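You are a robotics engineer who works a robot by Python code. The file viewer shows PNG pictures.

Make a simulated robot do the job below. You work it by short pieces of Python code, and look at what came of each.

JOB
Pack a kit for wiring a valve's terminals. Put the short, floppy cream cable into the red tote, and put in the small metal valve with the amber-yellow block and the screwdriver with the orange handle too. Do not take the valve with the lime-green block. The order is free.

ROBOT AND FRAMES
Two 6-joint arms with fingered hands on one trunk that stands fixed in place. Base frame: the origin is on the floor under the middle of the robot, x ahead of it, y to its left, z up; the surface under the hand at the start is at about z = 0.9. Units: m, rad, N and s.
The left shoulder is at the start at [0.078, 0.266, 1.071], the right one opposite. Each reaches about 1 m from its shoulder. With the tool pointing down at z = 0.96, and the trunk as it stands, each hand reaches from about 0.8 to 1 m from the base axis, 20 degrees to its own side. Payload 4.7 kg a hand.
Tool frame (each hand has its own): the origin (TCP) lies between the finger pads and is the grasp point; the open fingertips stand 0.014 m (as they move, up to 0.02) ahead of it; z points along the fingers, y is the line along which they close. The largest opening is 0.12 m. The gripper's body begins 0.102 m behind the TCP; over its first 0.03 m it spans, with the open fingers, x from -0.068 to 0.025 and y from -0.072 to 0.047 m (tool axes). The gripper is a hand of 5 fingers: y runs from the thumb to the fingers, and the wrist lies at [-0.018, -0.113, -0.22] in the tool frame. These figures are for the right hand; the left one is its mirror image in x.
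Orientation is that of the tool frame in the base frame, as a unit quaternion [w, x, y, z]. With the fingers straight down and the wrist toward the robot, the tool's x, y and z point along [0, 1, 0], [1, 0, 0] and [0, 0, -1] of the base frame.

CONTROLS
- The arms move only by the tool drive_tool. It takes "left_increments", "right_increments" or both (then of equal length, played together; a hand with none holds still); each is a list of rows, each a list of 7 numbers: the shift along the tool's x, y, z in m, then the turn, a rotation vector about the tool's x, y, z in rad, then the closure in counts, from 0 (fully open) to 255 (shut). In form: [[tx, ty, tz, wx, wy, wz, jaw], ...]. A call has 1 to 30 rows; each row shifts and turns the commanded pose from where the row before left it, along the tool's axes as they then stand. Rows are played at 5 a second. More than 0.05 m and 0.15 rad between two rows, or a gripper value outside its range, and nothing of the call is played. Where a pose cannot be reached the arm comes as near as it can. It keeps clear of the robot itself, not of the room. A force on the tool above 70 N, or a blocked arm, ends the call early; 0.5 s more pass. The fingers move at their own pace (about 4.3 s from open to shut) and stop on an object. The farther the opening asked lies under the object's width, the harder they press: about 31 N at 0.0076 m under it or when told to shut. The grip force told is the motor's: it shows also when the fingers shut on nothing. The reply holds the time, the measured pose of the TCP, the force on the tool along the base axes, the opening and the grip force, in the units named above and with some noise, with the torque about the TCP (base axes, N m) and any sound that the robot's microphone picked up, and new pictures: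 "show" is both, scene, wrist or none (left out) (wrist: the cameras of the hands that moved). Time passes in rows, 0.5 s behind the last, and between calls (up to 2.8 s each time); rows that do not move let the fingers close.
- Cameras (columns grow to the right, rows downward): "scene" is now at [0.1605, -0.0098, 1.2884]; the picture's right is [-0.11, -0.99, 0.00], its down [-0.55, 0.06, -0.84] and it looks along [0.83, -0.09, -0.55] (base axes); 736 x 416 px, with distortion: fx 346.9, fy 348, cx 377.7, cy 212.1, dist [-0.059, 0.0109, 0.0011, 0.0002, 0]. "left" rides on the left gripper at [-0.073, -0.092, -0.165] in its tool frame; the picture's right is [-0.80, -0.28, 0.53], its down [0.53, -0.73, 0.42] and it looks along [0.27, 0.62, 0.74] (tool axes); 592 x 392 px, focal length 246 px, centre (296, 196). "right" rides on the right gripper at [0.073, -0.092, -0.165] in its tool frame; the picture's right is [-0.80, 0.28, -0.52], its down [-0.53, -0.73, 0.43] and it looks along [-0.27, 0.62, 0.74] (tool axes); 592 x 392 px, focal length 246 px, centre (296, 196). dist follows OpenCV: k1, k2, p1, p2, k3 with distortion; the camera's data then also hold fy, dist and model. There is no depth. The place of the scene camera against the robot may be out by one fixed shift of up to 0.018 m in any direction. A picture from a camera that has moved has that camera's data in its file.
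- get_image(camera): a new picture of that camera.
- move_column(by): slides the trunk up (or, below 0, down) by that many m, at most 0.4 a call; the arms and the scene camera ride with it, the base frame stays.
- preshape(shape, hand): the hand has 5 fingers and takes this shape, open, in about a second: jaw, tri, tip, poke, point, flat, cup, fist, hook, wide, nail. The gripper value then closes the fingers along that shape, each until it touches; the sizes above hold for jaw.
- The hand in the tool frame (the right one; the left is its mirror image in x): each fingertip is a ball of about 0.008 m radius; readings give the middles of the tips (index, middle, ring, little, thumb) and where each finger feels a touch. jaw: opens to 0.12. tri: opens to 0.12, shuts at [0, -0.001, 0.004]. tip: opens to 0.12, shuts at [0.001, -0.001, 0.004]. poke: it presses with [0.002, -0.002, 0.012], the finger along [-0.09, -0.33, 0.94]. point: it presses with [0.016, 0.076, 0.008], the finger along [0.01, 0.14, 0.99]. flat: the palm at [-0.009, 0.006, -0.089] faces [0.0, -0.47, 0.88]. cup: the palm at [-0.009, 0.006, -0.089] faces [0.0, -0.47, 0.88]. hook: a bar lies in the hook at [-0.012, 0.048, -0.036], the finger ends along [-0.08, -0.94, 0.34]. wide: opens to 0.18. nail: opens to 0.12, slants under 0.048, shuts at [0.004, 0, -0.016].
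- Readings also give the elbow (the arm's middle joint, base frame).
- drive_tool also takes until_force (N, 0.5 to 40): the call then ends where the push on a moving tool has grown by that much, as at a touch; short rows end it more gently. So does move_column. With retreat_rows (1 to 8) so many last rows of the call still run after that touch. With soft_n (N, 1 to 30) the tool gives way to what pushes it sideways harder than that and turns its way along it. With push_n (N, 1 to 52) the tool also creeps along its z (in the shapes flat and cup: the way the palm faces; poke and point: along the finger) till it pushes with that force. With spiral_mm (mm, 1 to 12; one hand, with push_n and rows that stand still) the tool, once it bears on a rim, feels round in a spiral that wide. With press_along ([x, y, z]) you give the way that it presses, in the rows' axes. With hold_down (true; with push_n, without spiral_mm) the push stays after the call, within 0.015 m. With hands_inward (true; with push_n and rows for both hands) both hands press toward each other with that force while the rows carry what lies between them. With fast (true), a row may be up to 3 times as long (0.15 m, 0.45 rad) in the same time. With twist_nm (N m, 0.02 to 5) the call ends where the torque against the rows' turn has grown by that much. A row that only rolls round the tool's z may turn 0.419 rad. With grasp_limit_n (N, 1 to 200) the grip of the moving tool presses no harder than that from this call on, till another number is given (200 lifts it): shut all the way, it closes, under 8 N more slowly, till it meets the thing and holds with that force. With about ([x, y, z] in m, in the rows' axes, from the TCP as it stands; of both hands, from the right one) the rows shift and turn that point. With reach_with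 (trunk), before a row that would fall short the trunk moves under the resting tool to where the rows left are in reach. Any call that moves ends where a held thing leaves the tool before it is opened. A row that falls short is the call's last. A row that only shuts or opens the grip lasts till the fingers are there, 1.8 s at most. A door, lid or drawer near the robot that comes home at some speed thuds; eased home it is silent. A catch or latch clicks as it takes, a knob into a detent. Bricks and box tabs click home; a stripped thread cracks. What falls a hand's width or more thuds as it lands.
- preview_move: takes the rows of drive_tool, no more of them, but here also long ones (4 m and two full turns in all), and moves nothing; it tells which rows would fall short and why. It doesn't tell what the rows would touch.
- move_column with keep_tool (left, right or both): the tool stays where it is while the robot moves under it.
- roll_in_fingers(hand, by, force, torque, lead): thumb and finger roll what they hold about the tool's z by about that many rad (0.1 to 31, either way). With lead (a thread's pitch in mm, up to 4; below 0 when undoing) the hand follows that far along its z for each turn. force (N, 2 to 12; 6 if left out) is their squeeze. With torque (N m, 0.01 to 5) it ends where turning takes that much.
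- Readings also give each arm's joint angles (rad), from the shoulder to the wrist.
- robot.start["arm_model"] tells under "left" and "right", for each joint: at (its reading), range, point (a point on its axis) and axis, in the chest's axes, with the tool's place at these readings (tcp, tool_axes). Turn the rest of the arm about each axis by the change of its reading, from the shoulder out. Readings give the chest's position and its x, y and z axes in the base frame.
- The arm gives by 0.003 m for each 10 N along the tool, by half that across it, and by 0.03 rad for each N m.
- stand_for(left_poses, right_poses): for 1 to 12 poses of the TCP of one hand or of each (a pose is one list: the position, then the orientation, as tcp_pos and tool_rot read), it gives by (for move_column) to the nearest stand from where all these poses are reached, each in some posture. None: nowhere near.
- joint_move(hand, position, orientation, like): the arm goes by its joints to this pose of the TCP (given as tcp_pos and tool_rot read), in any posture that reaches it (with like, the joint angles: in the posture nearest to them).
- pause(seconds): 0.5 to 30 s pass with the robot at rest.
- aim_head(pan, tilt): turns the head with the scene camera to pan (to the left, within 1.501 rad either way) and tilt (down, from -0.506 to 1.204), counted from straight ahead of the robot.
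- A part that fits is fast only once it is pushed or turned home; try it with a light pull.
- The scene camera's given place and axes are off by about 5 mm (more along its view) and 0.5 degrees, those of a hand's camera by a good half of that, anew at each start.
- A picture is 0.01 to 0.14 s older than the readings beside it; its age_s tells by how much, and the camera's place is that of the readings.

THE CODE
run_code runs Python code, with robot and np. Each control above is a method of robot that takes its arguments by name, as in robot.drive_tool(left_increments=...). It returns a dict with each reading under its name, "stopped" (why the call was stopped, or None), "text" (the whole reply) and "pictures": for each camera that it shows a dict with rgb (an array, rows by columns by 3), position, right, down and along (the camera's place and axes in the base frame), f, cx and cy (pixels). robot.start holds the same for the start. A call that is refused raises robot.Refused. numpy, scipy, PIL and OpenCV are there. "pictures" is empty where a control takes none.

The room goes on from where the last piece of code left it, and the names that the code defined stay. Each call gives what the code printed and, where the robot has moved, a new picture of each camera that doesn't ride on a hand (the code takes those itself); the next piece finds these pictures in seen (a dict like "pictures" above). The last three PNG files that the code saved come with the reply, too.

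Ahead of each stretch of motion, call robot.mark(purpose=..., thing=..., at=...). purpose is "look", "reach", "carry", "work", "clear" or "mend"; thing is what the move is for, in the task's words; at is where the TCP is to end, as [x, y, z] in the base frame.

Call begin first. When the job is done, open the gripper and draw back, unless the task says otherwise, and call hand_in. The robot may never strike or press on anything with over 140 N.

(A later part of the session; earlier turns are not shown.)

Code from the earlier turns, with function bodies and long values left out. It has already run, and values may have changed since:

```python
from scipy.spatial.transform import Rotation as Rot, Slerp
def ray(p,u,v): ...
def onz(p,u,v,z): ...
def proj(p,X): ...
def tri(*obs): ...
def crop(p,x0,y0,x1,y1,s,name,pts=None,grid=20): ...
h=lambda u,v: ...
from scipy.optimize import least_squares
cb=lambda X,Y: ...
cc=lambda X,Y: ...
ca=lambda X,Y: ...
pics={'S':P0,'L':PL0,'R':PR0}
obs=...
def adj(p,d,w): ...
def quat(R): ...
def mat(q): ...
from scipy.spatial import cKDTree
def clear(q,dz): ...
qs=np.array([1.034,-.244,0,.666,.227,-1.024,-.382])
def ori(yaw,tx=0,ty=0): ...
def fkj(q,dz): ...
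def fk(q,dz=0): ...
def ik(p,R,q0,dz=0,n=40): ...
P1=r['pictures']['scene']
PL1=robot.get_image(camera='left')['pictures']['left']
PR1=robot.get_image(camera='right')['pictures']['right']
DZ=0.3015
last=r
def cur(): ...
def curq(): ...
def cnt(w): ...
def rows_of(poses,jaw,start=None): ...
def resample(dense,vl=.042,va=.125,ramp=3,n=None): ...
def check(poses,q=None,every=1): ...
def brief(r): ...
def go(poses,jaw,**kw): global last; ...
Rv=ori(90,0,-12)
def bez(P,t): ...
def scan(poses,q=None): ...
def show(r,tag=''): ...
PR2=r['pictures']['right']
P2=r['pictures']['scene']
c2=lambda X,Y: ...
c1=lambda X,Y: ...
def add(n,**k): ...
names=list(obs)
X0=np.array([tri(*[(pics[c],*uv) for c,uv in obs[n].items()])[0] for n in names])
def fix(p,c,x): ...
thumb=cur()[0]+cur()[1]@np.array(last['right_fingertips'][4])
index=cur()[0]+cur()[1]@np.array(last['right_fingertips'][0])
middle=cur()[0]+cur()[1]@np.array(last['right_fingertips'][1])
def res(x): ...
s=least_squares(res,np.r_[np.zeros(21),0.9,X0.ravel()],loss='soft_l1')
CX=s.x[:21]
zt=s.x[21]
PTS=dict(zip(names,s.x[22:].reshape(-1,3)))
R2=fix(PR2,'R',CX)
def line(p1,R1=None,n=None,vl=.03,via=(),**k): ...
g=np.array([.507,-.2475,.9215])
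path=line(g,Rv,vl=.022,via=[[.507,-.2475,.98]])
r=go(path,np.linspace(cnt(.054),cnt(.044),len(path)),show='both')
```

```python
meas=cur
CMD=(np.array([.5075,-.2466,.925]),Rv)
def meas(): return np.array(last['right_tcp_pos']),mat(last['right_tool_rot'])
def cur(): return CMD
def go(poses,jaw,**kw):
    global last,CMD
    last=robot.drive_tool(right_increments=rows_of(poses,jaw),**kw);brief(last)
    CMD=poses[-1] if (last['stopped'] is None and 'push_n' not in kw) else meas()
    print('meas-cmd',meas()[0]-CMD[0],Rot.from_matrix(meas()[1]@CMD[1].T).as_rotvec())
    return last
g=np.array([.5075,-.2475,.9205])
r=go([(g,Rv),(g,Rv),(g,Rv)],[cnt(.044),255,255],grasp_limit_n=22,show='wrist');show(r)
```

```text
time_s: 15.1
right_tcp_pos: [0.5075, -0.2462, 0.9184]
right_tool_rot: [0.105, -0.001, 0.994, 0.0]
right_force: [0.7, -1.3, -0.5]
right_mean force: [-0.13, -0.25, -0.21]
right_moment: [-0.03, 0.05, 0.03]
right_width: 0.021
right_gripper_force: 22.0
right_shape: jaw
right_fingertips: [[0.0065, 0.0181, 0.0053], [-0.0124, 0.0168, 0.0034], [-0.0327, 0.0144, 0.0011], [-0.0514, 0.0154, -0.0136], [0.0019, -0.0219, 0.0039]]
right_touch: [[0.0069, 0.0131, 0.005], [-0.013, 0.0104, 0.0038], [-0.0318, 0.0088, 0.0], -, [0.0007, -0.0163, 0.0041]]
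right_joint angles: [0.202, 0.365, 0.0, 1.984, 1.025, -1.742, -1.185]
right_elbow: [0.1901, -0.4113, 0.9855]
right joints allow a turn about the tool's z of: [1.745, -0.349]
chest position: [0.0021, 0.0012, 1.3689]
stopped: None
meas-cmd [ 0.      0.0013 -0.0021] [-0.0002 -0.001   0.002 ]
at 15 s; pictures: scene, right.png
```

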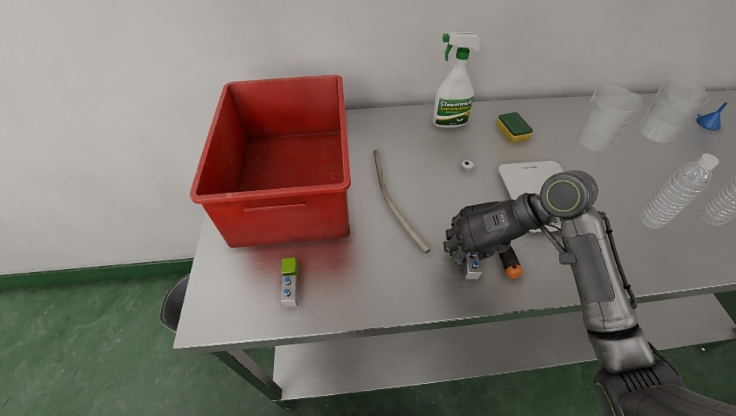

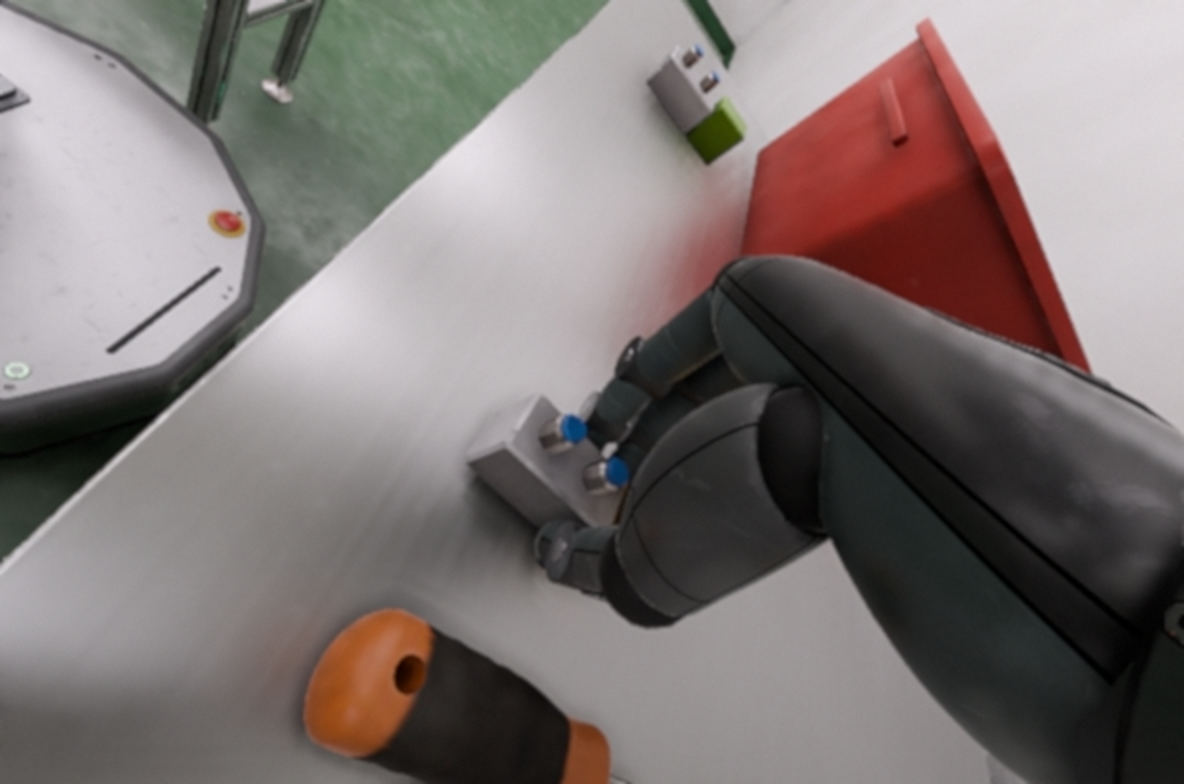

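```python
W=[]
for t in np.linspace(0,1,36):
    z=.901+t*.179
    rects=[np.array([.608,.962,.013,.268])*(1-t)+np.array([.604,.965,.009,.270])*t]+([(.588,.978,-.006,.284),(.596,.972,.001,.277)] if t>.9 else [])
    for x0,x1,y0,y1 in rects:
        for x in np.arange(x0,x1,.005):W+=[[x,y0,z],[x,y1,z]]
        for y in np.arange(y0,y1,.005):W+=[[x0,y,z],[x1,y,z]]
KD=cKDTree(W)
HB=np.array([[x,y,z] for x in(-.066,-.02,.028) for y,z in((.04,0),(.055,-.04),(.055,-.08),(.047,-.11),(0,-.15),(-.079,-.14))]+[[x,y,z] for x in(-.015,.025) for y,z in((-.04,0),(-.06,-.04),(-.07,-.09))])
def clear(q,dz):
    p,R,J,A=fkj(q,dz)
    fa=np.linspace(J[3],J[5],20)
    wr=np.r_[np.linspace(J[5]-.025*A[5],J[5]+.025*A[5],5),np.linspace(J[5],J[5]+.09*A[6],6)]
    return np.array([KD.query(fa)[0].min()-.042,KD.query(wr)[0].min()-.04,KD.query(p+R@[.079,-.106,-.182])[0]-.025,KD.query(p+HB@R.T)[0].min()])
np.set_printoptions(precision=3)
print('valve')
for yaw in(60,70,80):
  for x in(.77,.78,.79,.80):
    o=[]
    for y in(.17,.18,.19):
        q,e=ik(np.array([x,y,.922]),ori(yaw,0,-12),qs,DZ,20);o.append(f'{clear(q,DZ)} e{q[3]:.2f}' if e<1e-3 else '-'*31)
    print(yaw,x,*o)
print('sd')
for tx,ty in((0,-12),(8,-12)):
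 for yaw in(60,70,80):
  for x in(.78,.80,.82):
    o=[]
    for y in(.10,.11,.12):
        q,e=ik(np.array([x,y,.923]),ori(yaw,tx,ty),qs,DZ,20);o.append(f'{clear(q,DZ)} e{q[3]:.2f}' if e<1e-3 else '-'*31)
    print(tx,ty,yaw,x,*o)
```

```text
valve
60 0.77 [ 0.022  0.039 -0.011  0.029] e0.72 [ 0.024  0.047 -0.011  0.02 ] e0.67 [ 0.027  0.055 -0.011  0.01 ] e0.61
60 0.78 [ 0.027  0.039 -0.001  0.029] e0.63 [ 0.03   0.047 -0.001  0.02 ] e0.57 [ 0.034  0.055 -0.001  0.01 ] e0.50
60 0.79 [0.034 0.039 0.009 0.03 ] e0.53 [0.039 0.046 0.009 0.019] e0.45 [0.046 0.054 0.009 0.01 ] e0.33
60 0.8 [0.045 0.039 0.018 0.029] e0.37 ------------------------------- -------------------------------
70 0.77 [ 0.026  0.029 -0.003  0.032] e0.64 [ 0.03   0.035 -0.003  0.022] e0.59 [ 0.033  0.043 -0.003  0.012] e0.53
70 0.78 [0.033 0.028 0.007 0.032] e0.54 [0.039 0.035 0.007 0.022] e0.47 [0.044 0.042 0.007 0.012] e0.37
70 0.79 [0.04  0.028 0.017 0.032] e0.39 [0.05  0.034 0.017 0.022] e0.22 -------------------------------
70 0.8 ------------------------------- ------------------------------- -------------------------------
80 0.77 [0.032 0.021 0.009 0.037] e0.51 [0.038 0.027 0.009 0.027] e0.43 [0.047 0.034 0.009 0.017] e0.31
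80 0.78 [0.038 0.02  0.019 0.037] e0.33 ------------------------------- -------------------------------
80 0.79 ------------------------------- ------------------------------- -------------------------------
80 0.8 ------------------------------- ------------------------------- -------------------------------
sd
0 -12 60 0.78 [ 0.015 -0.003 -0.001  0.005] e0.90 [ 0.015  0.005 -0.001  0.015] e0.87 [ 0.016  0.014 -0.001  0.025] e0.84
0 -12 60 0.8 [ 0.02  -0.003  0.019  0.005] e0.77 [0.021 0.005 0.019 0.015] e0.73 [0.022 0.014 0.019 0.025] e0.69
0 -12 60 0.82 [ 0.021 -0.003  0.032  0.005] e0.58 [0.023 0.005 0.038 0.015] e0.53 [0.026 0.014 0.038 0.025] e0.47
0 -12 70 0.78 [ 0.019 -0.01   0.006  0.005] e0.84 [ 0.019 -0.003  0.007  0.015] e0.81 [0.02  0.006 0.007 0.025] e0.77
0 -12 70 0.8 [ 0.02  -0.01   0.006  0.005] e0.68 [ 0.02  -0.003  0.016  0.015] e0.64 [0.022 0.006 0.026 0.025] e0.60
0 -12 70 0.82 [ 0.02  -0.011  0.006  0.005] e0.44 [ 0.02  -0.003  0.016  0.015] e0.36 [0.022 0.006 0.026 0.025] e0.18
0 -12 80 0.78 [ 0.02  -0.015 -0.017  0.007] e0.73 [ 0.02  -0.008 -0.008  0.017] e0.70 [0.02  0.    0.002 0.027] e0.66
0 -12 80 0.8 [ 0.02  -0.015 -0.017  0.007] e0.53 [ 0.02  -0.008 -0.008  0.017] e0.48 [0.02  0.    0.002 0.027] e0.41
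0 -12 80 0.82 ------------------------------- ------------------------------- -------------------------------
8 -12 60 0.78 [0.033 0.02  0.014 0.024] e0.74 [0.035 0.029 0.014 0.034] e0.70 [0.038 0.038 0.014 0.044] e0.65
8 -12 60 0.8 [0.04  0.02  0.033 0.024] e0.55 [0.043 0.029 0.033 0.034] e0.48 [0.048 0.038 0.033 0.044] e0.40
8 -12 60 0.82 ------------------------------- ------------------------------- -------------------------------
8 -12 70 0.78 [0.035 0.014 0.018 0.025] e0.69 [0.037 0.023 0.018 0.035] e0.65 [0.04  0.032 0.018 0.045] e0.60
8 -12 70 0.8 [0.038 0.014 0.031 0.025] e0.47 [0.041 0.023 0.037 0.035] e0.38 [0.046 0.032 0.037 0.045] e0.22
8 -12 70 0.82 ------------------------------- ------------------------------- -------------------------------
8 -12 80 0.78 [0.035 0.01  0.01  0.029] e0.61 [0.038 0.018 0.019 0.039] e0.56 [0.041 0.027 0.026 0.049] e0.50
8 -12 80 0.8 [0.035 0.01  0.01  0.029] e0.25 ------------------------------- -------------------------------
8 -12 80 0.82 ------------------------------- ------------------------------- -------------------------------
at 15 s; pictures: none, as the robot has not moved
```

```python
from scipy.interpolate import BSpline
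def spl(P,n=120):
    P=np.array(P,float);k=min(3,len(P)-1);t=np.r_[[0]*k,np.linspace(0,1,len(P)-k+1),[1]*k]
    return BSpline(t,P,k)(np.linspace(0,1,n))
def arc(via,R1,a=.1,b=.8,start=None,**k):
    p0,R0=start or cur();X=spl([p0,*via]);s=np.r_[0,np.cumsum(np.linalg.norm(np.diff(X,axis=0),axis=1))];s/=s[-1]
    u=np.clip((s-a)/(b-a),0,1);u=u*u*(3-2*u);sl=Slerp([0,1],Rot.from_matrix([R0,R1]))
    return resample([(x,sl(t).as_matrix()) for x,t in zip(X,u)],**k)
Rp=ori(66,0,-11)
path=arc([[.5075,-.2475,1.0],[.53,-.22,1.14],[.65,-.04,1.2],[.775,.155,1.16],[.786,.178,1.04],[.788,.184,.945]],Rp,vl=.038)
check(path)
print(robot.preview_move(right_increments=rows_of(path+[(np.array([.788,.185,.918]),Rp)],255))['text'])
```

```text
0 [ 0.508 -0.247  0.933] [ 0.211  0.39   0.     2.014  1.056 -1.757 -1.141] err 0.0000 [0.336 0.275 0.374 0.193]
1 [ 0.508 -0.246  0.958] [ 0.243  0.415  0.     2.053  1.093 -1.783 -1.074] err 0.0000 [0.34  0.275 0.374 0.189]
2 [ 0.511 -0.243  0.996] [ 0.303  0.447  0.     2.099  1.147 -1.822 -0.973] err 0.0000 [0.348 0.276 0.375 0.183]
3 [ 0.517 -0.236  1.033] [ 0.374  0.466  0.     2.131  1.193 -1.86  -0.873] err 0.0000 [0.354 0.278 0.375 0.175]
4 [ 0.525 -0.224  1.068] [ 0.454  0.466  0.     2.148  1.221 -1.901 -0.775] err 0.0000 [0.359 0.279 0.373 0.169]
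5 [ 0.537 -0.208  1.1  ] [ 0.54   0.441  0.     2.147  1.222 -1.948 -0.687] err 0.0000 [0.359 0.278 0.368 0.165]
6 [ 0.552 -0.186  1.127] [ 0.624  0.39   0.     2.128  1.187 -2.    -0.619] err 0.0000 [0.346 0.273 0.357 0.151]
7 [ 0.569 -0.16   1.147] [ 0.7    0.319  0.     2.092  1.118 -2.007 -0.579] err 0.0158 [0.323 0.265 0.34  0.13 ]
8 [ 0.589 -0.132  1.163] [ 0.766  0.241  0.     2.042  1.022 -2.007 -0.565] err 0.0292 [0.294 0.257 0.321 0.113]
9 [ 0.609 -0.101  1.173] [ 0.821  0.161  0.     1.98   0.909 -2.007 -0.572] err 0.0349 [0.262 0.249 0.302 0.108]
10 [ 0.629 -0.07   1.18 ] [ 0.867  0.084  0.     1.908  0.788 -2.007 -0.592] err 0.0317 [0.232 0.24  0.284 0.107]
11 [ 0.65  -0.039  1.183] [ 0.908  0.013  0.     1.824  0.67  -2.007 -0.614] err 0.0194 [0.206 0.229 0.269 0.105]
12 [ 0.671 -0.007  1.184] [ 0.946 -0.048  0.     1.731  0.566 -2.005 -0.632] err 0.0000 [0.185 0.219 0.256 0.103]
13 [0.691 0.024 1.181] [ 0.983 -0.101  0.     1.628  0.479 -1.935 -0.641] err 0.0000 [0.169 0.211 0.244 0.096]
14 [0.711 0.056 1.175] [ 1.02  -0.145  0.     1.514  0.409 -1.851 -0.643] err 0.0000 [0.157 0.204 0.234 0.092]
15 [0.731 0.086 1.164] [ 1.056 -0.181  0.     1.388  0.356 -1.752 -0.642] err 0.0000 [0.149 0.195 0.222 0.093]
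16 [0.749 0.115 1.148] [ 1.091 -0.209  0.     1.253  0.32  -1.642 -0.641] err 0.0000 [0.143 0.184 0.206 0.095]
17 [0.764 0.14  1.124] [ 1.117 -0.232  0.     1.114  0.297 -1.523 -0.648] err 0.0000 [0.136 0.169 0.183 0.091]
18 [0.775 0.158 1.092] [ 1.129 -0.249  0.     0.986  0.287 -1.407 -0.667] err 0.0000 [0.126 0.15  0.153 0.065]
19 [0.781 0.17  1.057] [ 1.13  -0.262  0.     0.873  0.282 -1.296 -0.691] err 0.0000 [0.112 0.128 0.119 0.038]
20 [0.785 0.177 1.02 ] [ 1.127 -0.271  0.     0.764  0.283 -1.188 -0.719] err 0.0000 [0.096 0.108 0.085 0.029]
21 [0.787 0.181 0.983] [ 1.131 -0.276  0.     0.641  0.296 -1.072 -0.751] err 0.0001 [0.077 0.09  0.051 0.021]
22 [0.788 0.183 0.958] [ 1.147 -0.277  0.     0.535  0.316 -0.982 -0.778] err 0.0000 [0.065 0.068 0.031 0.019]
23 [0.788 0.184 0.945] [ 1.163 -0.276  0.     0.467  0.334 -0.928 -0.795] err 0.0000 [0.059 0.058 0.023 0.018]
right hand would fall short: row 9, 10, 11, 20, 21, 22, 23, 24, 25 (row 9: joint 5 at its end (1 is at the shoulder); short by 0.039 m and 0.035 rad; the last pose is in reach with the trunk moved by -0.2 m; with reach_with the robot looks for a place from which the rows are in reach)
right fingertips at the last pose, as now bent (base frame): [[0.79, 0.204, 0.912], [0.808, 0.195, 0.917], [0.824, 0.185, 0.924], [0.838, 0.179, 0.942], [0.779, 0.165, 0.914]]
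at 15 s; pictures: scene
```

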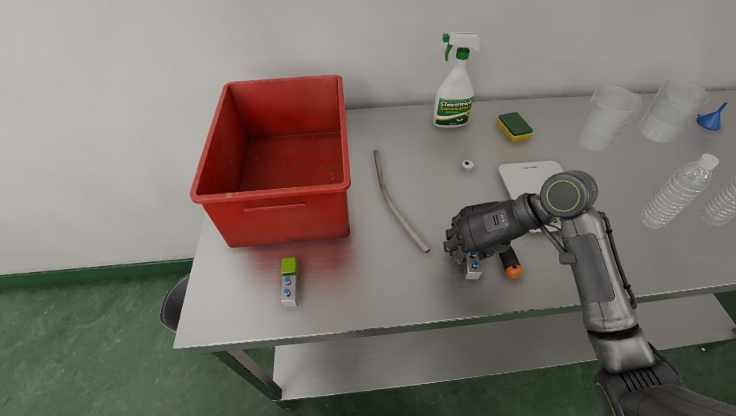

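```python
def arc(via,R1,a=.1,b=.8,start=None,lean=0,la=.1,lb=.75,**k):
    p0,R0=start or cur();X=spl([p0,*via]);s=np.r_[0,np.cumsum(np.linalg.norm(np.diff(X,axis=0),axis=1))];s/=s[-1]
    u=np.clip((s-a)/(b-a),0,1);u=u*u*(3-2*u);sl=Slerp([0,1],Rot.from_matrix([R0,R1]))
    L=np.radians(lean)*np.sin(np.pi*np.clip((s-la)/(lb-la),0,1))**2
    return resample([(x,Rot.from_rotvec(l*np.array([0,-1,0.])).as_matrix()@sl(t).as_matrix()) for x,t,l in zip(X,u,L)],**k)
path=arc([[.5075,-.2475,1.0],[.54,-.23,1.13],[.67,-.05,1.18],[.775,.155,1.15],[.786,.178,1.04],[.788,.184,.945]],Rp,vl=.038,lean=11)
Q,e=scan(path);print(e,Q[:,5].min(),Q[:,1])
print(robot.preview_move(right_increments=rows_of(path+[(np.array([.788,.185,.918]),Rp)],255))['text'].split('\n')[0])
def tryp(p,R):
    ps=path[:15]+[(np.array([p[0]-.005,p[1]-.01,1.1]),R),(np.array([p[0],p[1],1.0]),R),(np.array(p),R)]
    q,e=ik(np.array(p),R,qs,DZ)
    return f"{q[:4]} {e:.3f} {clear(q,DZ)} "+robot.preview_move(right_increments=rows_of(ps,255))['text'].split('\n')[0][:150]
for yaw,x,y in[(66,.788,.175),(66,.788,.165),(66,.788,.15),(80,.775,.175),(80,.775,.165),(90,.76,.175)]:
    print(yaw,x,y,tryp([x,y,.92],ori(yaw,0,-11)))
```

```text
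5.9799963798852265e-05 -1.987975805227249 [ 0.39   0.415  0.448  0.47   0.475  0.452  0.399  0.323  0.235  0.145  0.063 -0.008 -0.066 -0.111 -0.147 -0.177 -0.204 -0.23  -0.249 -0.262 -0.271 -0.276
 -0.277 -0.276]
right hand would fall short: row 21, 22, 23, 24, 25 (row 21: the arm would meet the robot's body; short by 0.028 m and 0.0 rad; the last pose is in reach with the trunk moved by -0.2 m; with reach_with the robot looks for a place from which the rows are in reach)
66 0.788 0.175 [ 1.16  -0.267  0.     0.393] 0.000 [0.041 0.033 0.013 0.026] right hand would fall short: row 17, 18 (row 17: the arm would meet the robot's body; short by 0.023 m and 0.0 rad; the last pose is in reach with the
66 0.788 0.165 [ 1.114 -0.26   0.     0.481] 0.000 [0.034 0.026 0.013 0.036] every row is in reach
66 0.788 0.15 [ 1.063 -0.248  0.     0.577] 0.000 [0.027 0.018 0.013 0.051] every row is in reach
80 0.775 0.175 [ 1.219 -0.239  0.     0.274] 0.000 [0.039 0.021 0.017 0.032] right hand would fall short: row 18 (row 18: the arm is stretched; short by 0.008 m and 0.0 rad; the last pose is in reach with the trunk moved by -0.
80 0.775 0.165 [ 1.151 -0.232  0.     0.407] 0.000 [0.032 0.016 0.017 0.042] every row is in reach
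90 0.76 0.175 [ 1.264 -0.227  0.     0.18 ] 0.000 [0.037 0.016 0.019 0.039] right hand would fall short: row 18 (row 18: the arm is stretched; short by 0.011 m and 0.0 rad; the last pose is in reach with the trunk moved by -0.
at 15 s; pictures: scene
```

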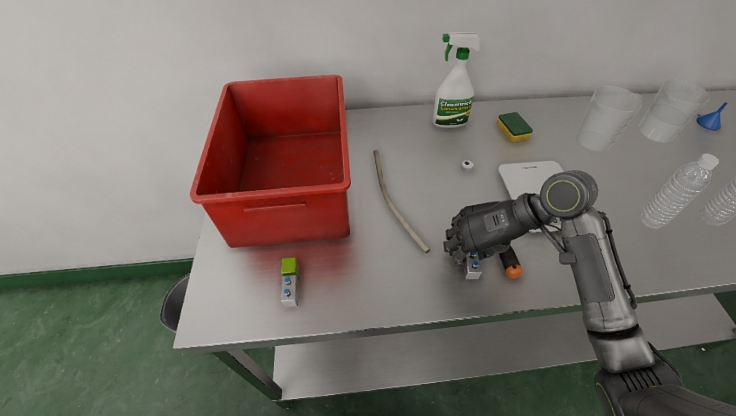

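```python
Rp=ori(73,0,-11);pl=np.array([.782,.170,.917])
path=arc([[.5075,-.2475,1.0],[.54,-.23,1.13],[.67,-.05,1.18],[.772,.148,1.15],[.781,.167,1.04],[pl[0],pl[1],.943]],Rp,vl=.038,lean=12)
Q,e=scan(path);print(e,Q[:,5].min(),Q[:,1].min(),np.min([clear(q,DZ) for q in Q],0))
q,e=ik(pl,Rp,qs,DZ);print(q,clear(q,DZ))
pv=robot.preview_move(right_increments=rows_of(path+[(pl,Rp)],255))['text'];print(pv)
assert 'every row is in reach' in pv
robot.mark(purpose='carry',thing='small metal valve with the amber-yellow block',at=[.782,.170,.923])
r=go(path,255,show='both');show(r)
p=robot.get_image(camera='left')['pictures']['left'];crop(p,320,0,592,260,4,'left.png')
```

```text
4.08028296684154e-05 -1.9834168224114703 -0.2512107202307239 [0.051 0.043 0.023 0.034]
[ 1.158 -0.249  0.     0.385  0.467 -0.902 -1.012] [0.035 0.021 0.015 0.034]
every row is in reach
right fingertips at the last pose, as now bent (base frame): [[0.782, 0.189, 0.911], [0.801, 0.182, 0.916], [0.818, 0.175, 0.922], [0.832, 0.171, 0.941], [0.776, 0.149, 0.913]]
time_s: 21.3
right_tcp_pos: [0.7813, 0.1697, 0.9423]
right_tool_rot: [0.097, 0.147, 0.984, -0.012]
right_force: [0.2, -0.5, -2.2]
right_moment: [0.0, 0.0, 0.02]
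right_width: 0.0193
right_gripper_force: 22.2
right_shape: jaw
right_fingertips: [[0.0085, 0.017, 0.0049], [-0.0124, 0.0168, 0.0034], [-0.0317, 0.0156, 0.0001], [-0.0514, 0.0154, -0.0136], [-0.0002, -0.0224, 0.0037]]
right_touch: [[0.0084, 0.0107, 0.0043], [-0.013, 0.0099, 0.0046], [-0.0329, 0.0098, -0.0006], -, [-0.0018, -0.0169, 0.0041]]
right_joint angles: [1.115, -0.251, 0.0, 0.557, 0.414, -1.014, -0.956]
right_elbow: [0.4315, -0.0849, 1.1922]
right joints allow a turn about the tool's z of: [0.0, 0.0]
chest position: [0.0037, 0.0021, 1.3694]
stopped: None
meas-cmd [-0.001 -0.    -0.001] [ 0.004 -0.005  0.001]
at 21 s; pictures: scene, scene.png, right.png, left.png
```

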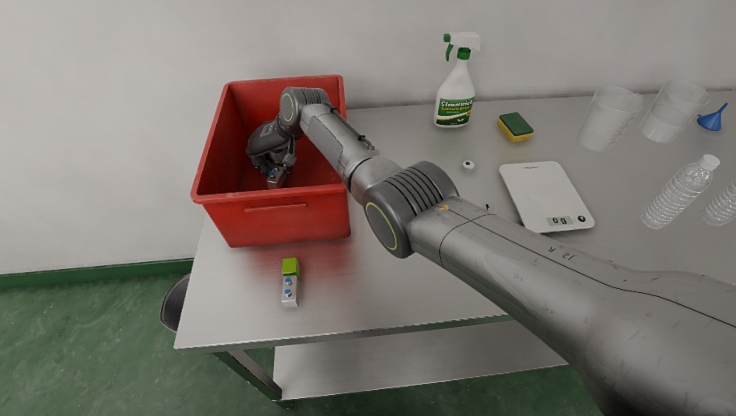

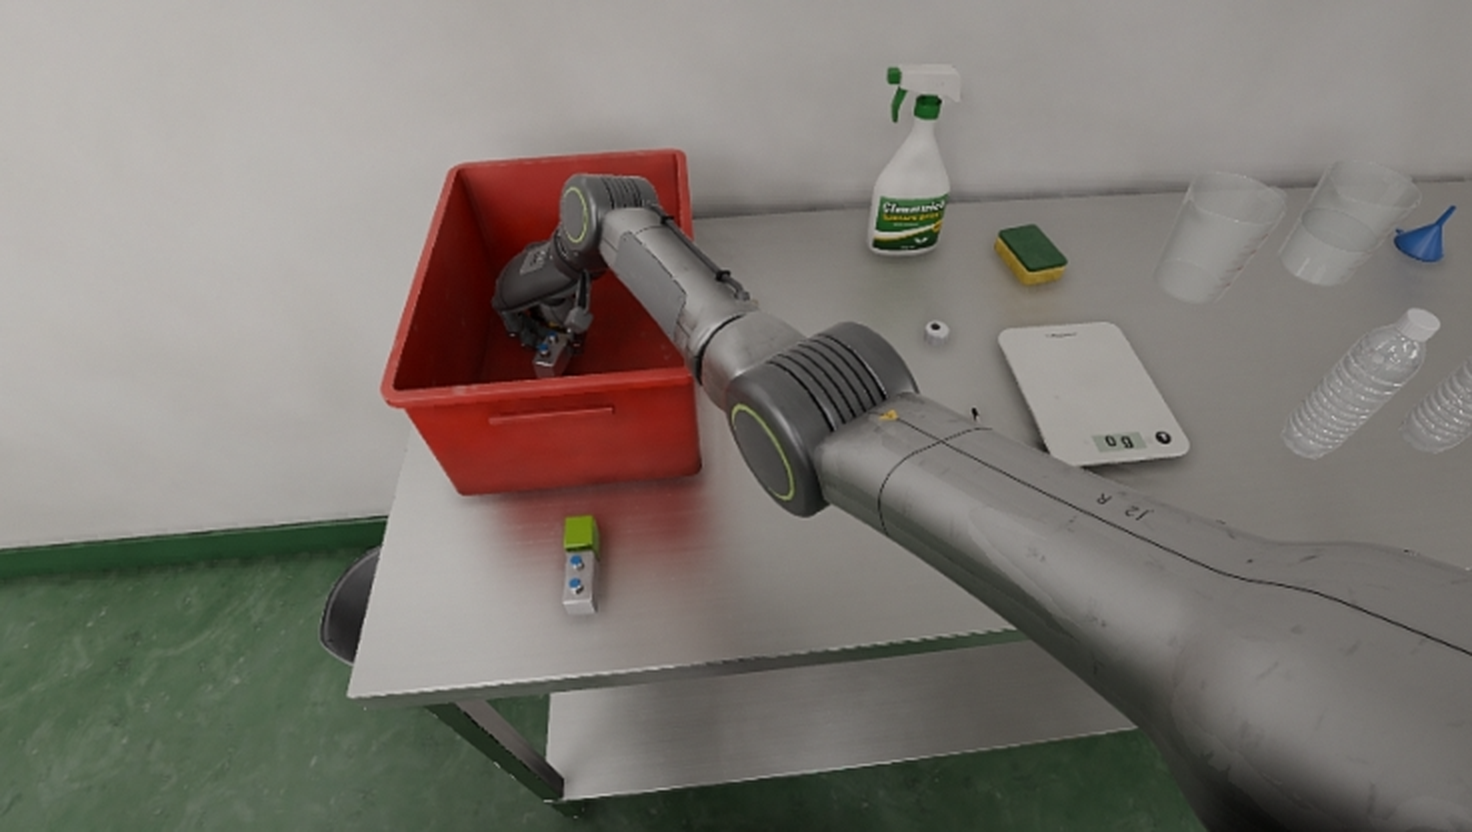

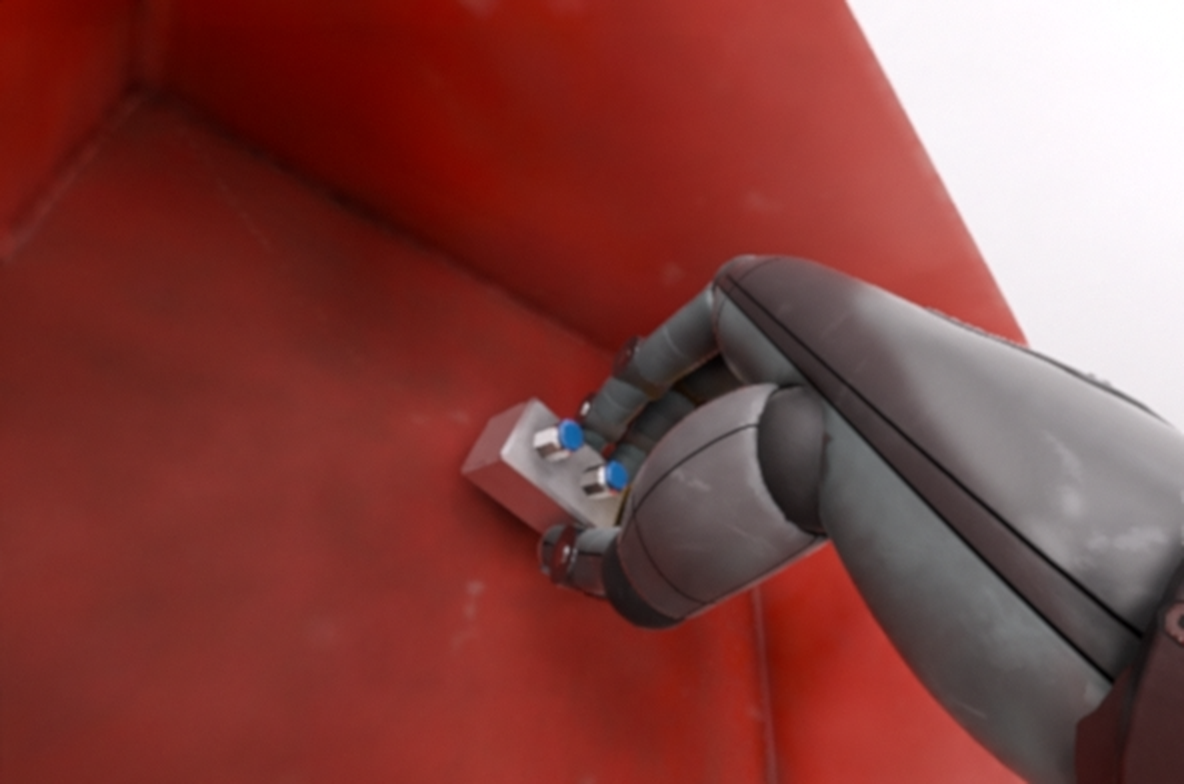

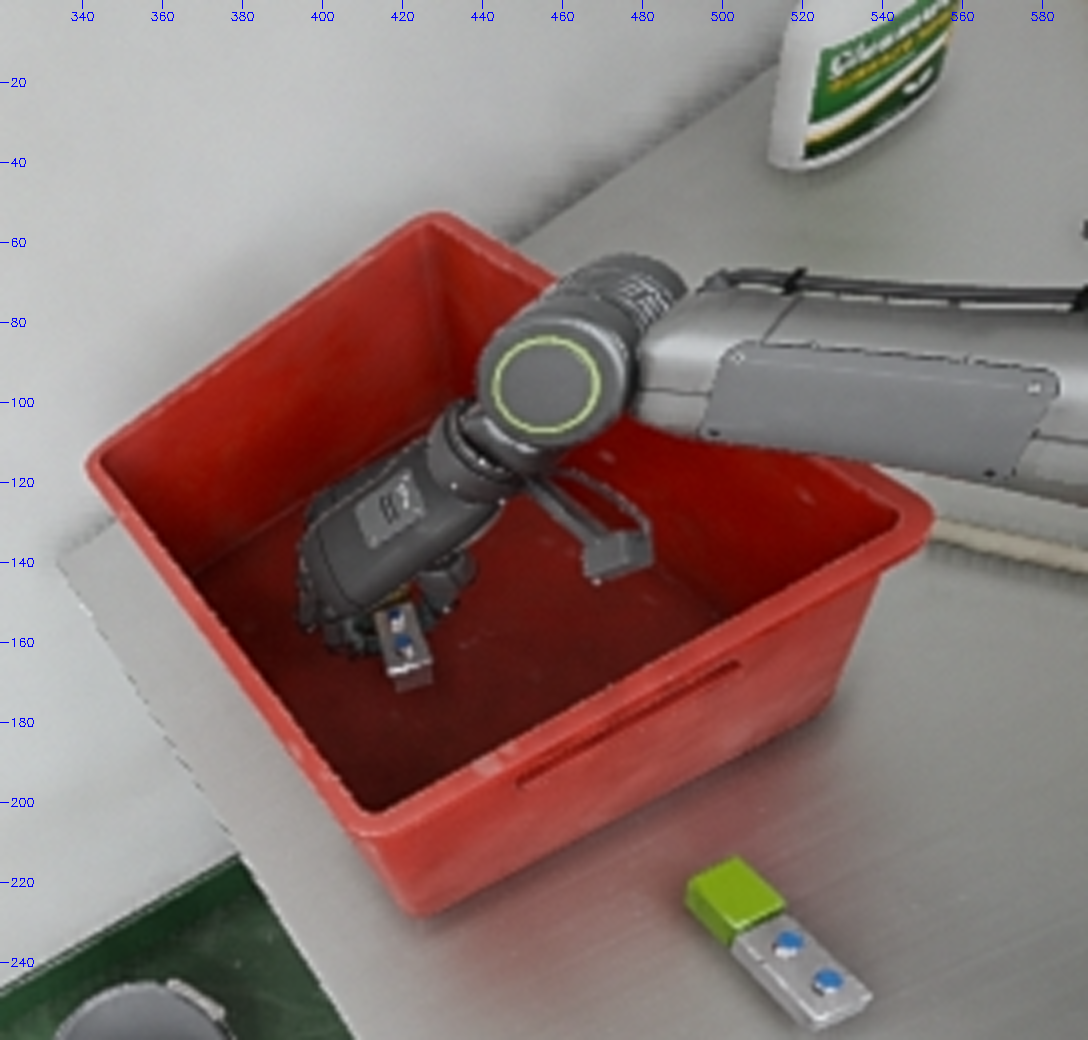

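```python
ps=[(np.array([.782,.170,z]),Rp) for z in np.linspace(.943,.917,8)[1:]]
r=go(ps,255,until_force=3,show='wrist');show(r)
```

```text
time_s: 23.4
right_tcp_pos: [0.7838, 0.1694, 0.9219]
right_tool_rot: [0.097, 0.148, 0.984, -0.012]
right_force: [-0.5, -0.4, -0.7]
right_moment: [-0.02, -0.02, -0.01]
right_width: 0.0193
right_gripper_force: 22.3
right_shape: jaw
right_fingertips: [[0.0085, 0.017, 0.0049], [-0.0124, 0.0168, 0.0034], [-0.0317, 0.0156, 0.0001], [-0.0514, 0.0154, -0.0136], [-0.0002, -0.0224, 0.0037]]
right_touch: [[0.0082, 0.0121, 0.0054], [-0.0125, 0.0096, 0.0035], [-0.0322, 0.0092, 0.0003], -, [0.0, -0.017, 0.0034]]
right_joint angles: [1.154, -0.248, 0.0, 0.424, 0.457, -0.922, -1.0]
right_elbow: [0.4326, -0.0844, 1.2048]
right joints allow a turn about the tool's z of: [0.0, 0.0]
chest position: [0.0041, 0.0024, 1.3693]
stopped in row 7 (right hand): the force on the tool changed by as much as was asked; the commanded pose now lies on the row's line, as far along as the tool got
stopped: stopped in row 7 (right hand): the force on the tool changed by as much as was asked; the commanded pose now lies on the row's line, as far along as the tool got
meas-cmd [0. 0. 0.] [0. 0. 0.]
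at 23 s; pictures: scene, right.png
```

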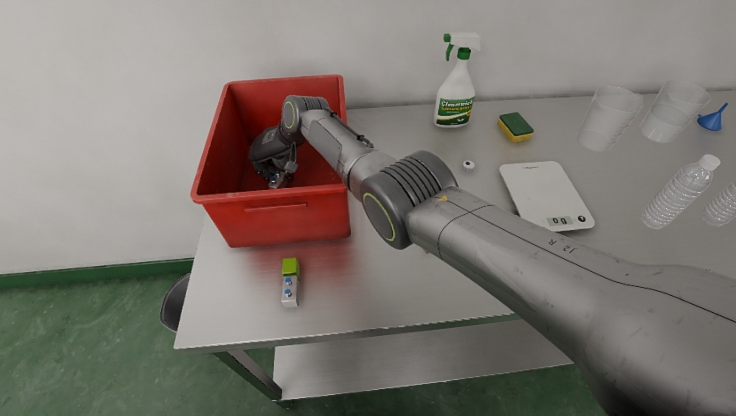

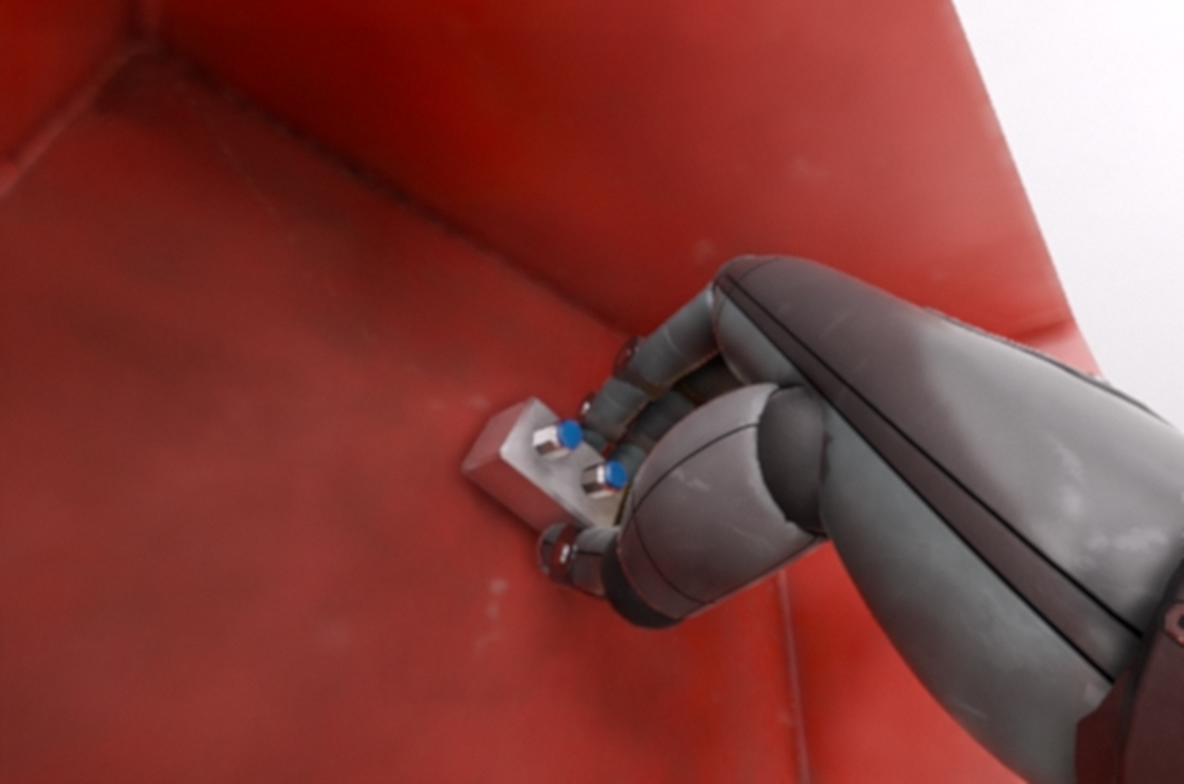

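```python
CMD=(np.array([.782,.170,.922]),Rp)
Rs=ori(90,2,-10)
up=[CMD]+resample([(bez([CMD[0],[.782,.170,1.0],[.78,.165,1.08],[.755,.125,1.125]],t),Rp) for t in np.linspace(0,1,60)],vl=.04,ramp=2)
path=arc([[.72,.06,1.16],[.63,-.13,1.16],[.51,-.31,1.08],[.495,-.3285,1.01],[.495,-.3285,.965]],Rs,start=up[-1],a=.05,b=.8,lean=11,la=-.05,lb=.85,vl=.042)
Q,e=scan(up+path);print(len(up),len(path),e,Q[:,5].min(),Q[:,1].min(),np.min([clear(q,DZ) for q in Q],0))
pv=robot.preview_move(right_increments=rows_of(up+path,cnt(.048)))['text'];print(pv)
assert 'every row is in reach' in pv and e<1e-3
robot.mark(purpose='clear',thing='small metal valve with the amber-yellow block',at=up[-1][0].tolist())
r=go(up,cnt(.048),show='wrist');PRv=r['pictures']['right'];show(r,'_v')
robot.mark(purpose='reach',thing='screwdriver with the orange handle',at=[.495,-.3285,.918])
r=go(path,cnt(.052),show='wrist');show(r);PR3=r['pictures']['right']
```

```text
8 17 7.690623718310439e-05 -1.9885378675056808 -0.25102678363587994 [0.038 0.025 0.015 0.034]
every row is in reach
right fingertips at the last pose, as now bent (base frame): [[0.489, -0.312, 0.956], [0.509, -0.312, 0.96], [0.527, -0.314, 0.968], [0.544, -0.313, 0.985], [0.497, -0.352, 0.959]]
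time_s: 27.5
right_tcp_pos: [0.7535, 0.1235, 1.1245]
right_tool_rot: [0.097, 0.148, 0.984, -0.012]
right_force: [0.2, 0.4, 0.3]
right_moment: [0.0, 0.02, -0.01]
right_width: 0.0464
right_gripper_force: 0.0
right_shape: jaw
right_fingertips: [[0.0071, 0.0316, 0.0052], [-0.013, 0.0317, 0.005], [-0.0329, 0.033, 0.0002], [-0.0507, 0.0354, -0.0144], [0.0, -0.0346, 0.0043]]
right_joint angles: [1.094, -0.202, 0.0, 1.171, 0.389, -1.583, -0.756]
right_elbow: [0.4362, -0.1069, 1.1851]
right joints allow a turn about the tool's z of: [0.175, -0.698]
chest position: [0.0035, 0.0021, 1.3694]
stopped: None
meas-cmd [-0.002 -0.002 -0.   ] [ 0.004 -0.005 -0.001]
time_s: 32.4
right_tcp_pos: [0.4984, -0.3288, 0.9645]
right_tool_rot: [0.091, -0.003, 0.996, -0.017]
right_force: [0.0, 0.0, -0.3]
right_moment: [0.03, -0.02, -0.01]
right_width: 0.0508
right_gripper_force: 0.0
right_shape: jaw
right_fingertips: [[0.0067, 0.0338, 0.0047], [-0.0123, 0.0337, 0.0038], [-0.0332, 0.0348, 0.0004], [-0.051, 0.0372, -0.0139], [0.0003, -0.0352, 0.0035]]
right_joint angles: [0.211, 0.642, 0.0, 2.0, 1.271, -1.688, -1.107]
right_elbow: [0.1901, -0.5185, 1.0428]
right joints allow a turn about the tool's z of: [3.142, -0.349]
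chest position: [0.0034, 0.0002, 1.3693]
stopped: None
meas-cmd [ 0.003 -0.    -0.   ] [ 0.001 -0.008  0.003]
at 32 s; pictures: scene, right_v.png, right.png
```

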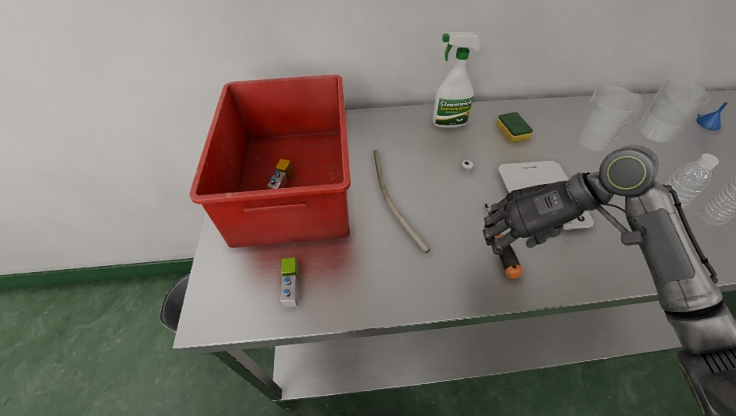

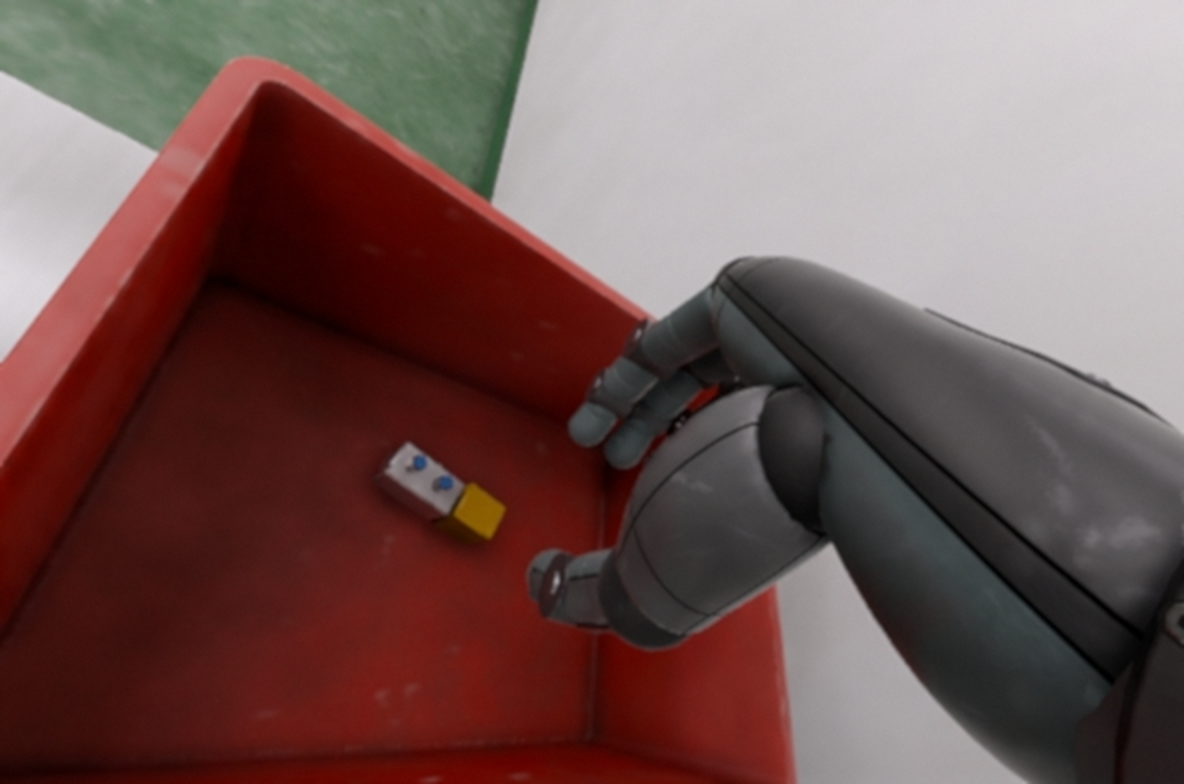

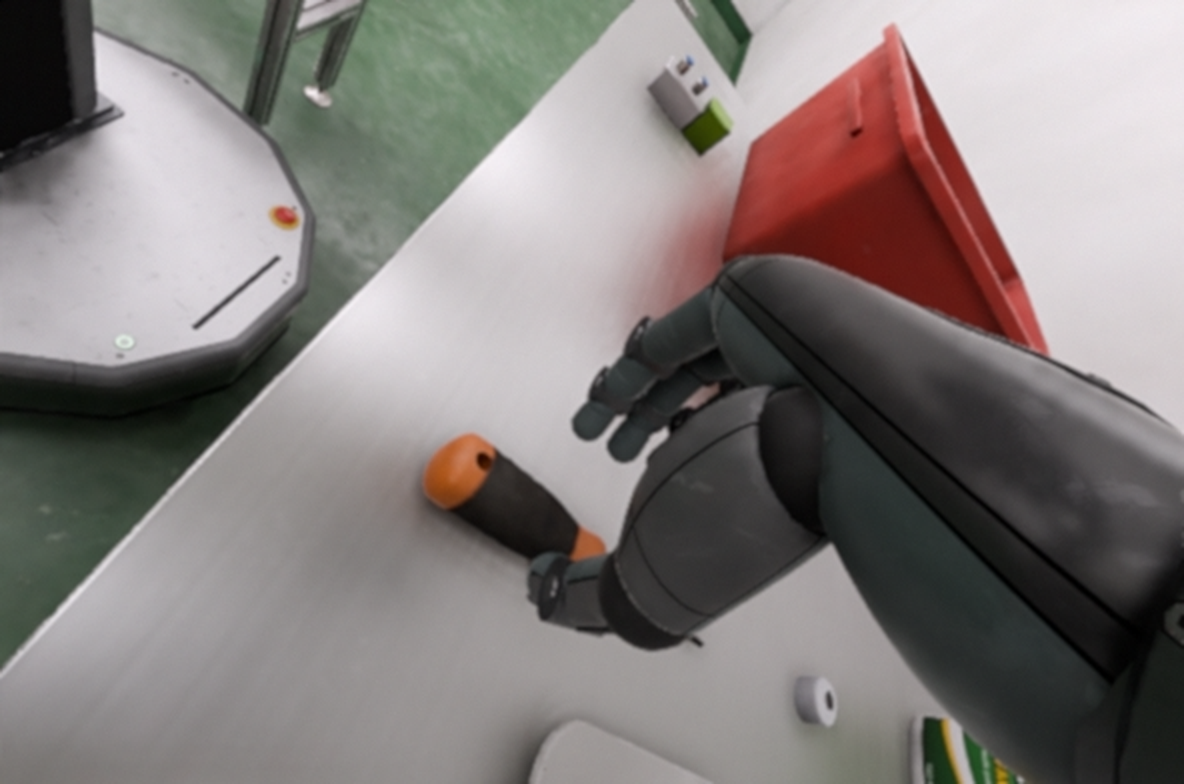

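```python
np.set_printoptions(precision=4)
R3=fix(PR3,'R',CX);RV=fix(PRv,'R',CX)
hole=onz(R3,*h(484,461),.9292);print('hole',hole,'tip',onz(R3,*h(702,644),.905))
for uv in[(493,446),(453,511),(549,489),(510,546)]:print(onz(R3,*h(*uv),.916))
print('valve',onz(RV,*h(419,463),.945),onz(RV,*h(445,483),.945),onz(RV,*h(480,510),.941))
print('floor',onz(RV,*h(212,279),.904),onz(RV,*h(592,739),.904),onz(RV,*h(0,635),.904))
assert abs(hole[1]+.3257)<.004
g=np.array([.494,-.3283,.9175])
ps=line(g,Rs,vl=.016,ramp=2)
r=go(ps+[(g,Rs)]*3,[cnt(.048)]*(len(ps)+1)+[255,255],grasp_limit_n=16,show='wrist');show(r)
```

```text
hole [ 0.4663 -0.326   0.9292] tip [ 0.6557 -0.3307  0.905 ]
[ 0.4718 -0.3106  0.916 ]
[ 0.4693 -0.3467  0.916 ]
[ 0.5087 -0.3118  0.916 ]
[ 0.5012 -0.3464  0.916 ]
valve [0.7542 0.1788 0.945 ] [0.7763 0.1702 0.945 ] [0.81  0.159 0.941]
floor [0.6017 0.2734 0.904 ] [0.972  0.0069 0.904 ] [0.5983 0.0583 0.904 ]
time_s: 35.4
right_tcp_pos: [0.494, -0.3272, 0.9165]
right_tool_rot: [0.092, -0.003, 0.996, -0.014]
right_force: [0.9, 0.1, 2.9]
right_mean force: [-0.2, 0.98, 4.06]
right_moment: [0.09, -0.01, -0.03]
right_width: 0.0254
right_gripper_force: 16.4
right_shape: jaw
right_fingertips: [[0.0069, 0.022, 0.0051], [-0.0132, 0.0207, 0.0064], [-0.0331, 0.0157, -0.0002], [-0.051, 0.0179, -0.0133], [0.0012, -0.0226, 0.0028]]
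right_touch: [[0.0085, 0.0185, 0.0066], [-0.0122, 0.0149, 0.004], [-0.0315, 0.0097, 0.0028], -, [0.0001, -0.016, 0.0038]]
right_joint angles: [0.162, 0.576, 0.0, 1.934, 1.196, -1.658, -1.22]
right_elbow: [0.1729, -0.4939, 1.0214]
right joints allow a turn about the tool's z of: [2.793, -0.524]
chest position: [0.0023, 0.0003, 1.3692]
stopped: None
meas-cmd [ 0.      0.0011 -0.001 ] [ 0.0065 -0.0096  0.0037]
at 35 s; pictures: scene, right.png
```

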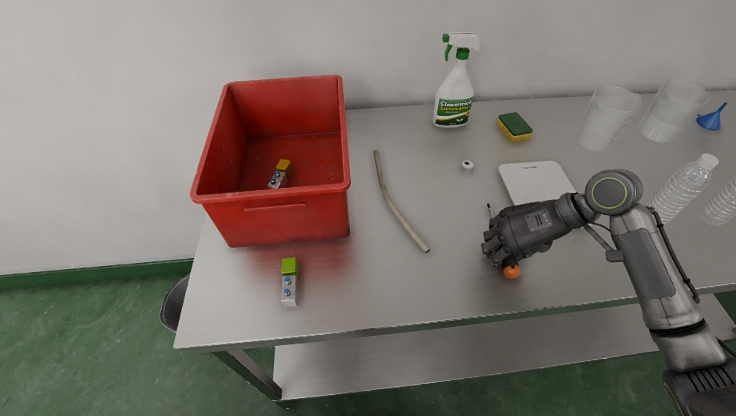

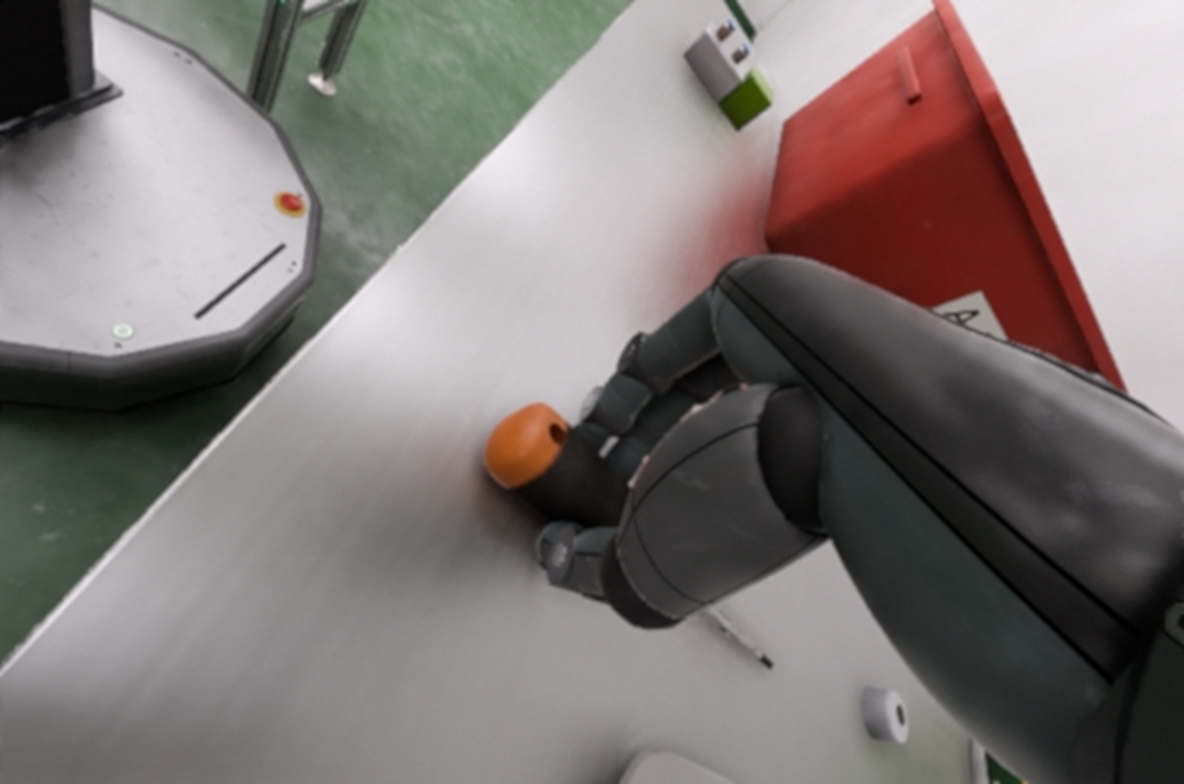

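```python
R4=fix(r['pictures']['right'],'R',CX);S4=fix(seen['scene'],'S',CX)
tip,_=tri((R4,*h(772,666)),(S4,488,203.5));print(tip,_,onz(R4,*h(772,666),.905))
tip=onz(R4,*h(772,666),.905)
tipT=meas()[1].T@(tip-meas()[0]);print(tipT)
Rp=ori(71,8,-10);pl=np.array([.781,.104,.915])
path=arc([[.494,-.3283,1.0],[.52,-.30,1.11],[.65,-.12,1.18],[.762,.085,1.16],[.779,.108,1.04],[pl[0],pl[1],.943]],Rp,vl=.038,lean=13,la=.15,lb=.85,b=.9)
Q,e=scan(path);print(len(path),e,Q[:,5],Q[:,1].min(),np.min([clear(q,DZ) for q in Q],0))
print('shaft clr',min(KD.query(np.linspace(p,p+R@tipT,10))[0].min() for p,R in path),pl+Rp@tipT)
q,e=ik(pl,Rp,qs,DZ);print(q,clear(q,DZ))
pv=robot.preview_move(right_increments=rows_of(path+[(pl,Rp)],255))['text'];print(pv)
```

```text
[ 0.6513 -0.3359  0.9068] [0.0009, 0.0009] [ 0.6558 -0.3351  0.905 ]
[-0.1569 -0.0081  0.0412]
24 0.010088819007201018 [-1.6741 -1.6897 -1.7147 -1.7478 -1.7916 -1.8382 -1.8864 -1.9335 -1.9764 -2.0071 -2.0071 -2.0071 -2.0071 -1.9878 -1.942  -1.8802 -1.8009 -1.7053 -1.603
 -1.5034 -1.408  -1.3124 -1.2453 -1.2099] -0.20697986639217536 [0.0549 0.0245 0.0377 0.0351]
shaft clr 0.01890045040212638 [0.9307 0.042  0.903 ]
[ 1.0816 -0.2075  0.      0.567   0.322  -1.1198 -0.9291] [0.0305 0.0119 0.0239 0.0274]
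every row is in reach
right fingertips at the last pose, as now bent (base frame): [[0.783, 0.126, 0.906], [0.802, 0.119, 0.91], [0.818, 0.109, 0.919], [0.834, 0.108, 0.935], [0.774, 0.082, 0.915]]
at 35 s; pictures: scene
```

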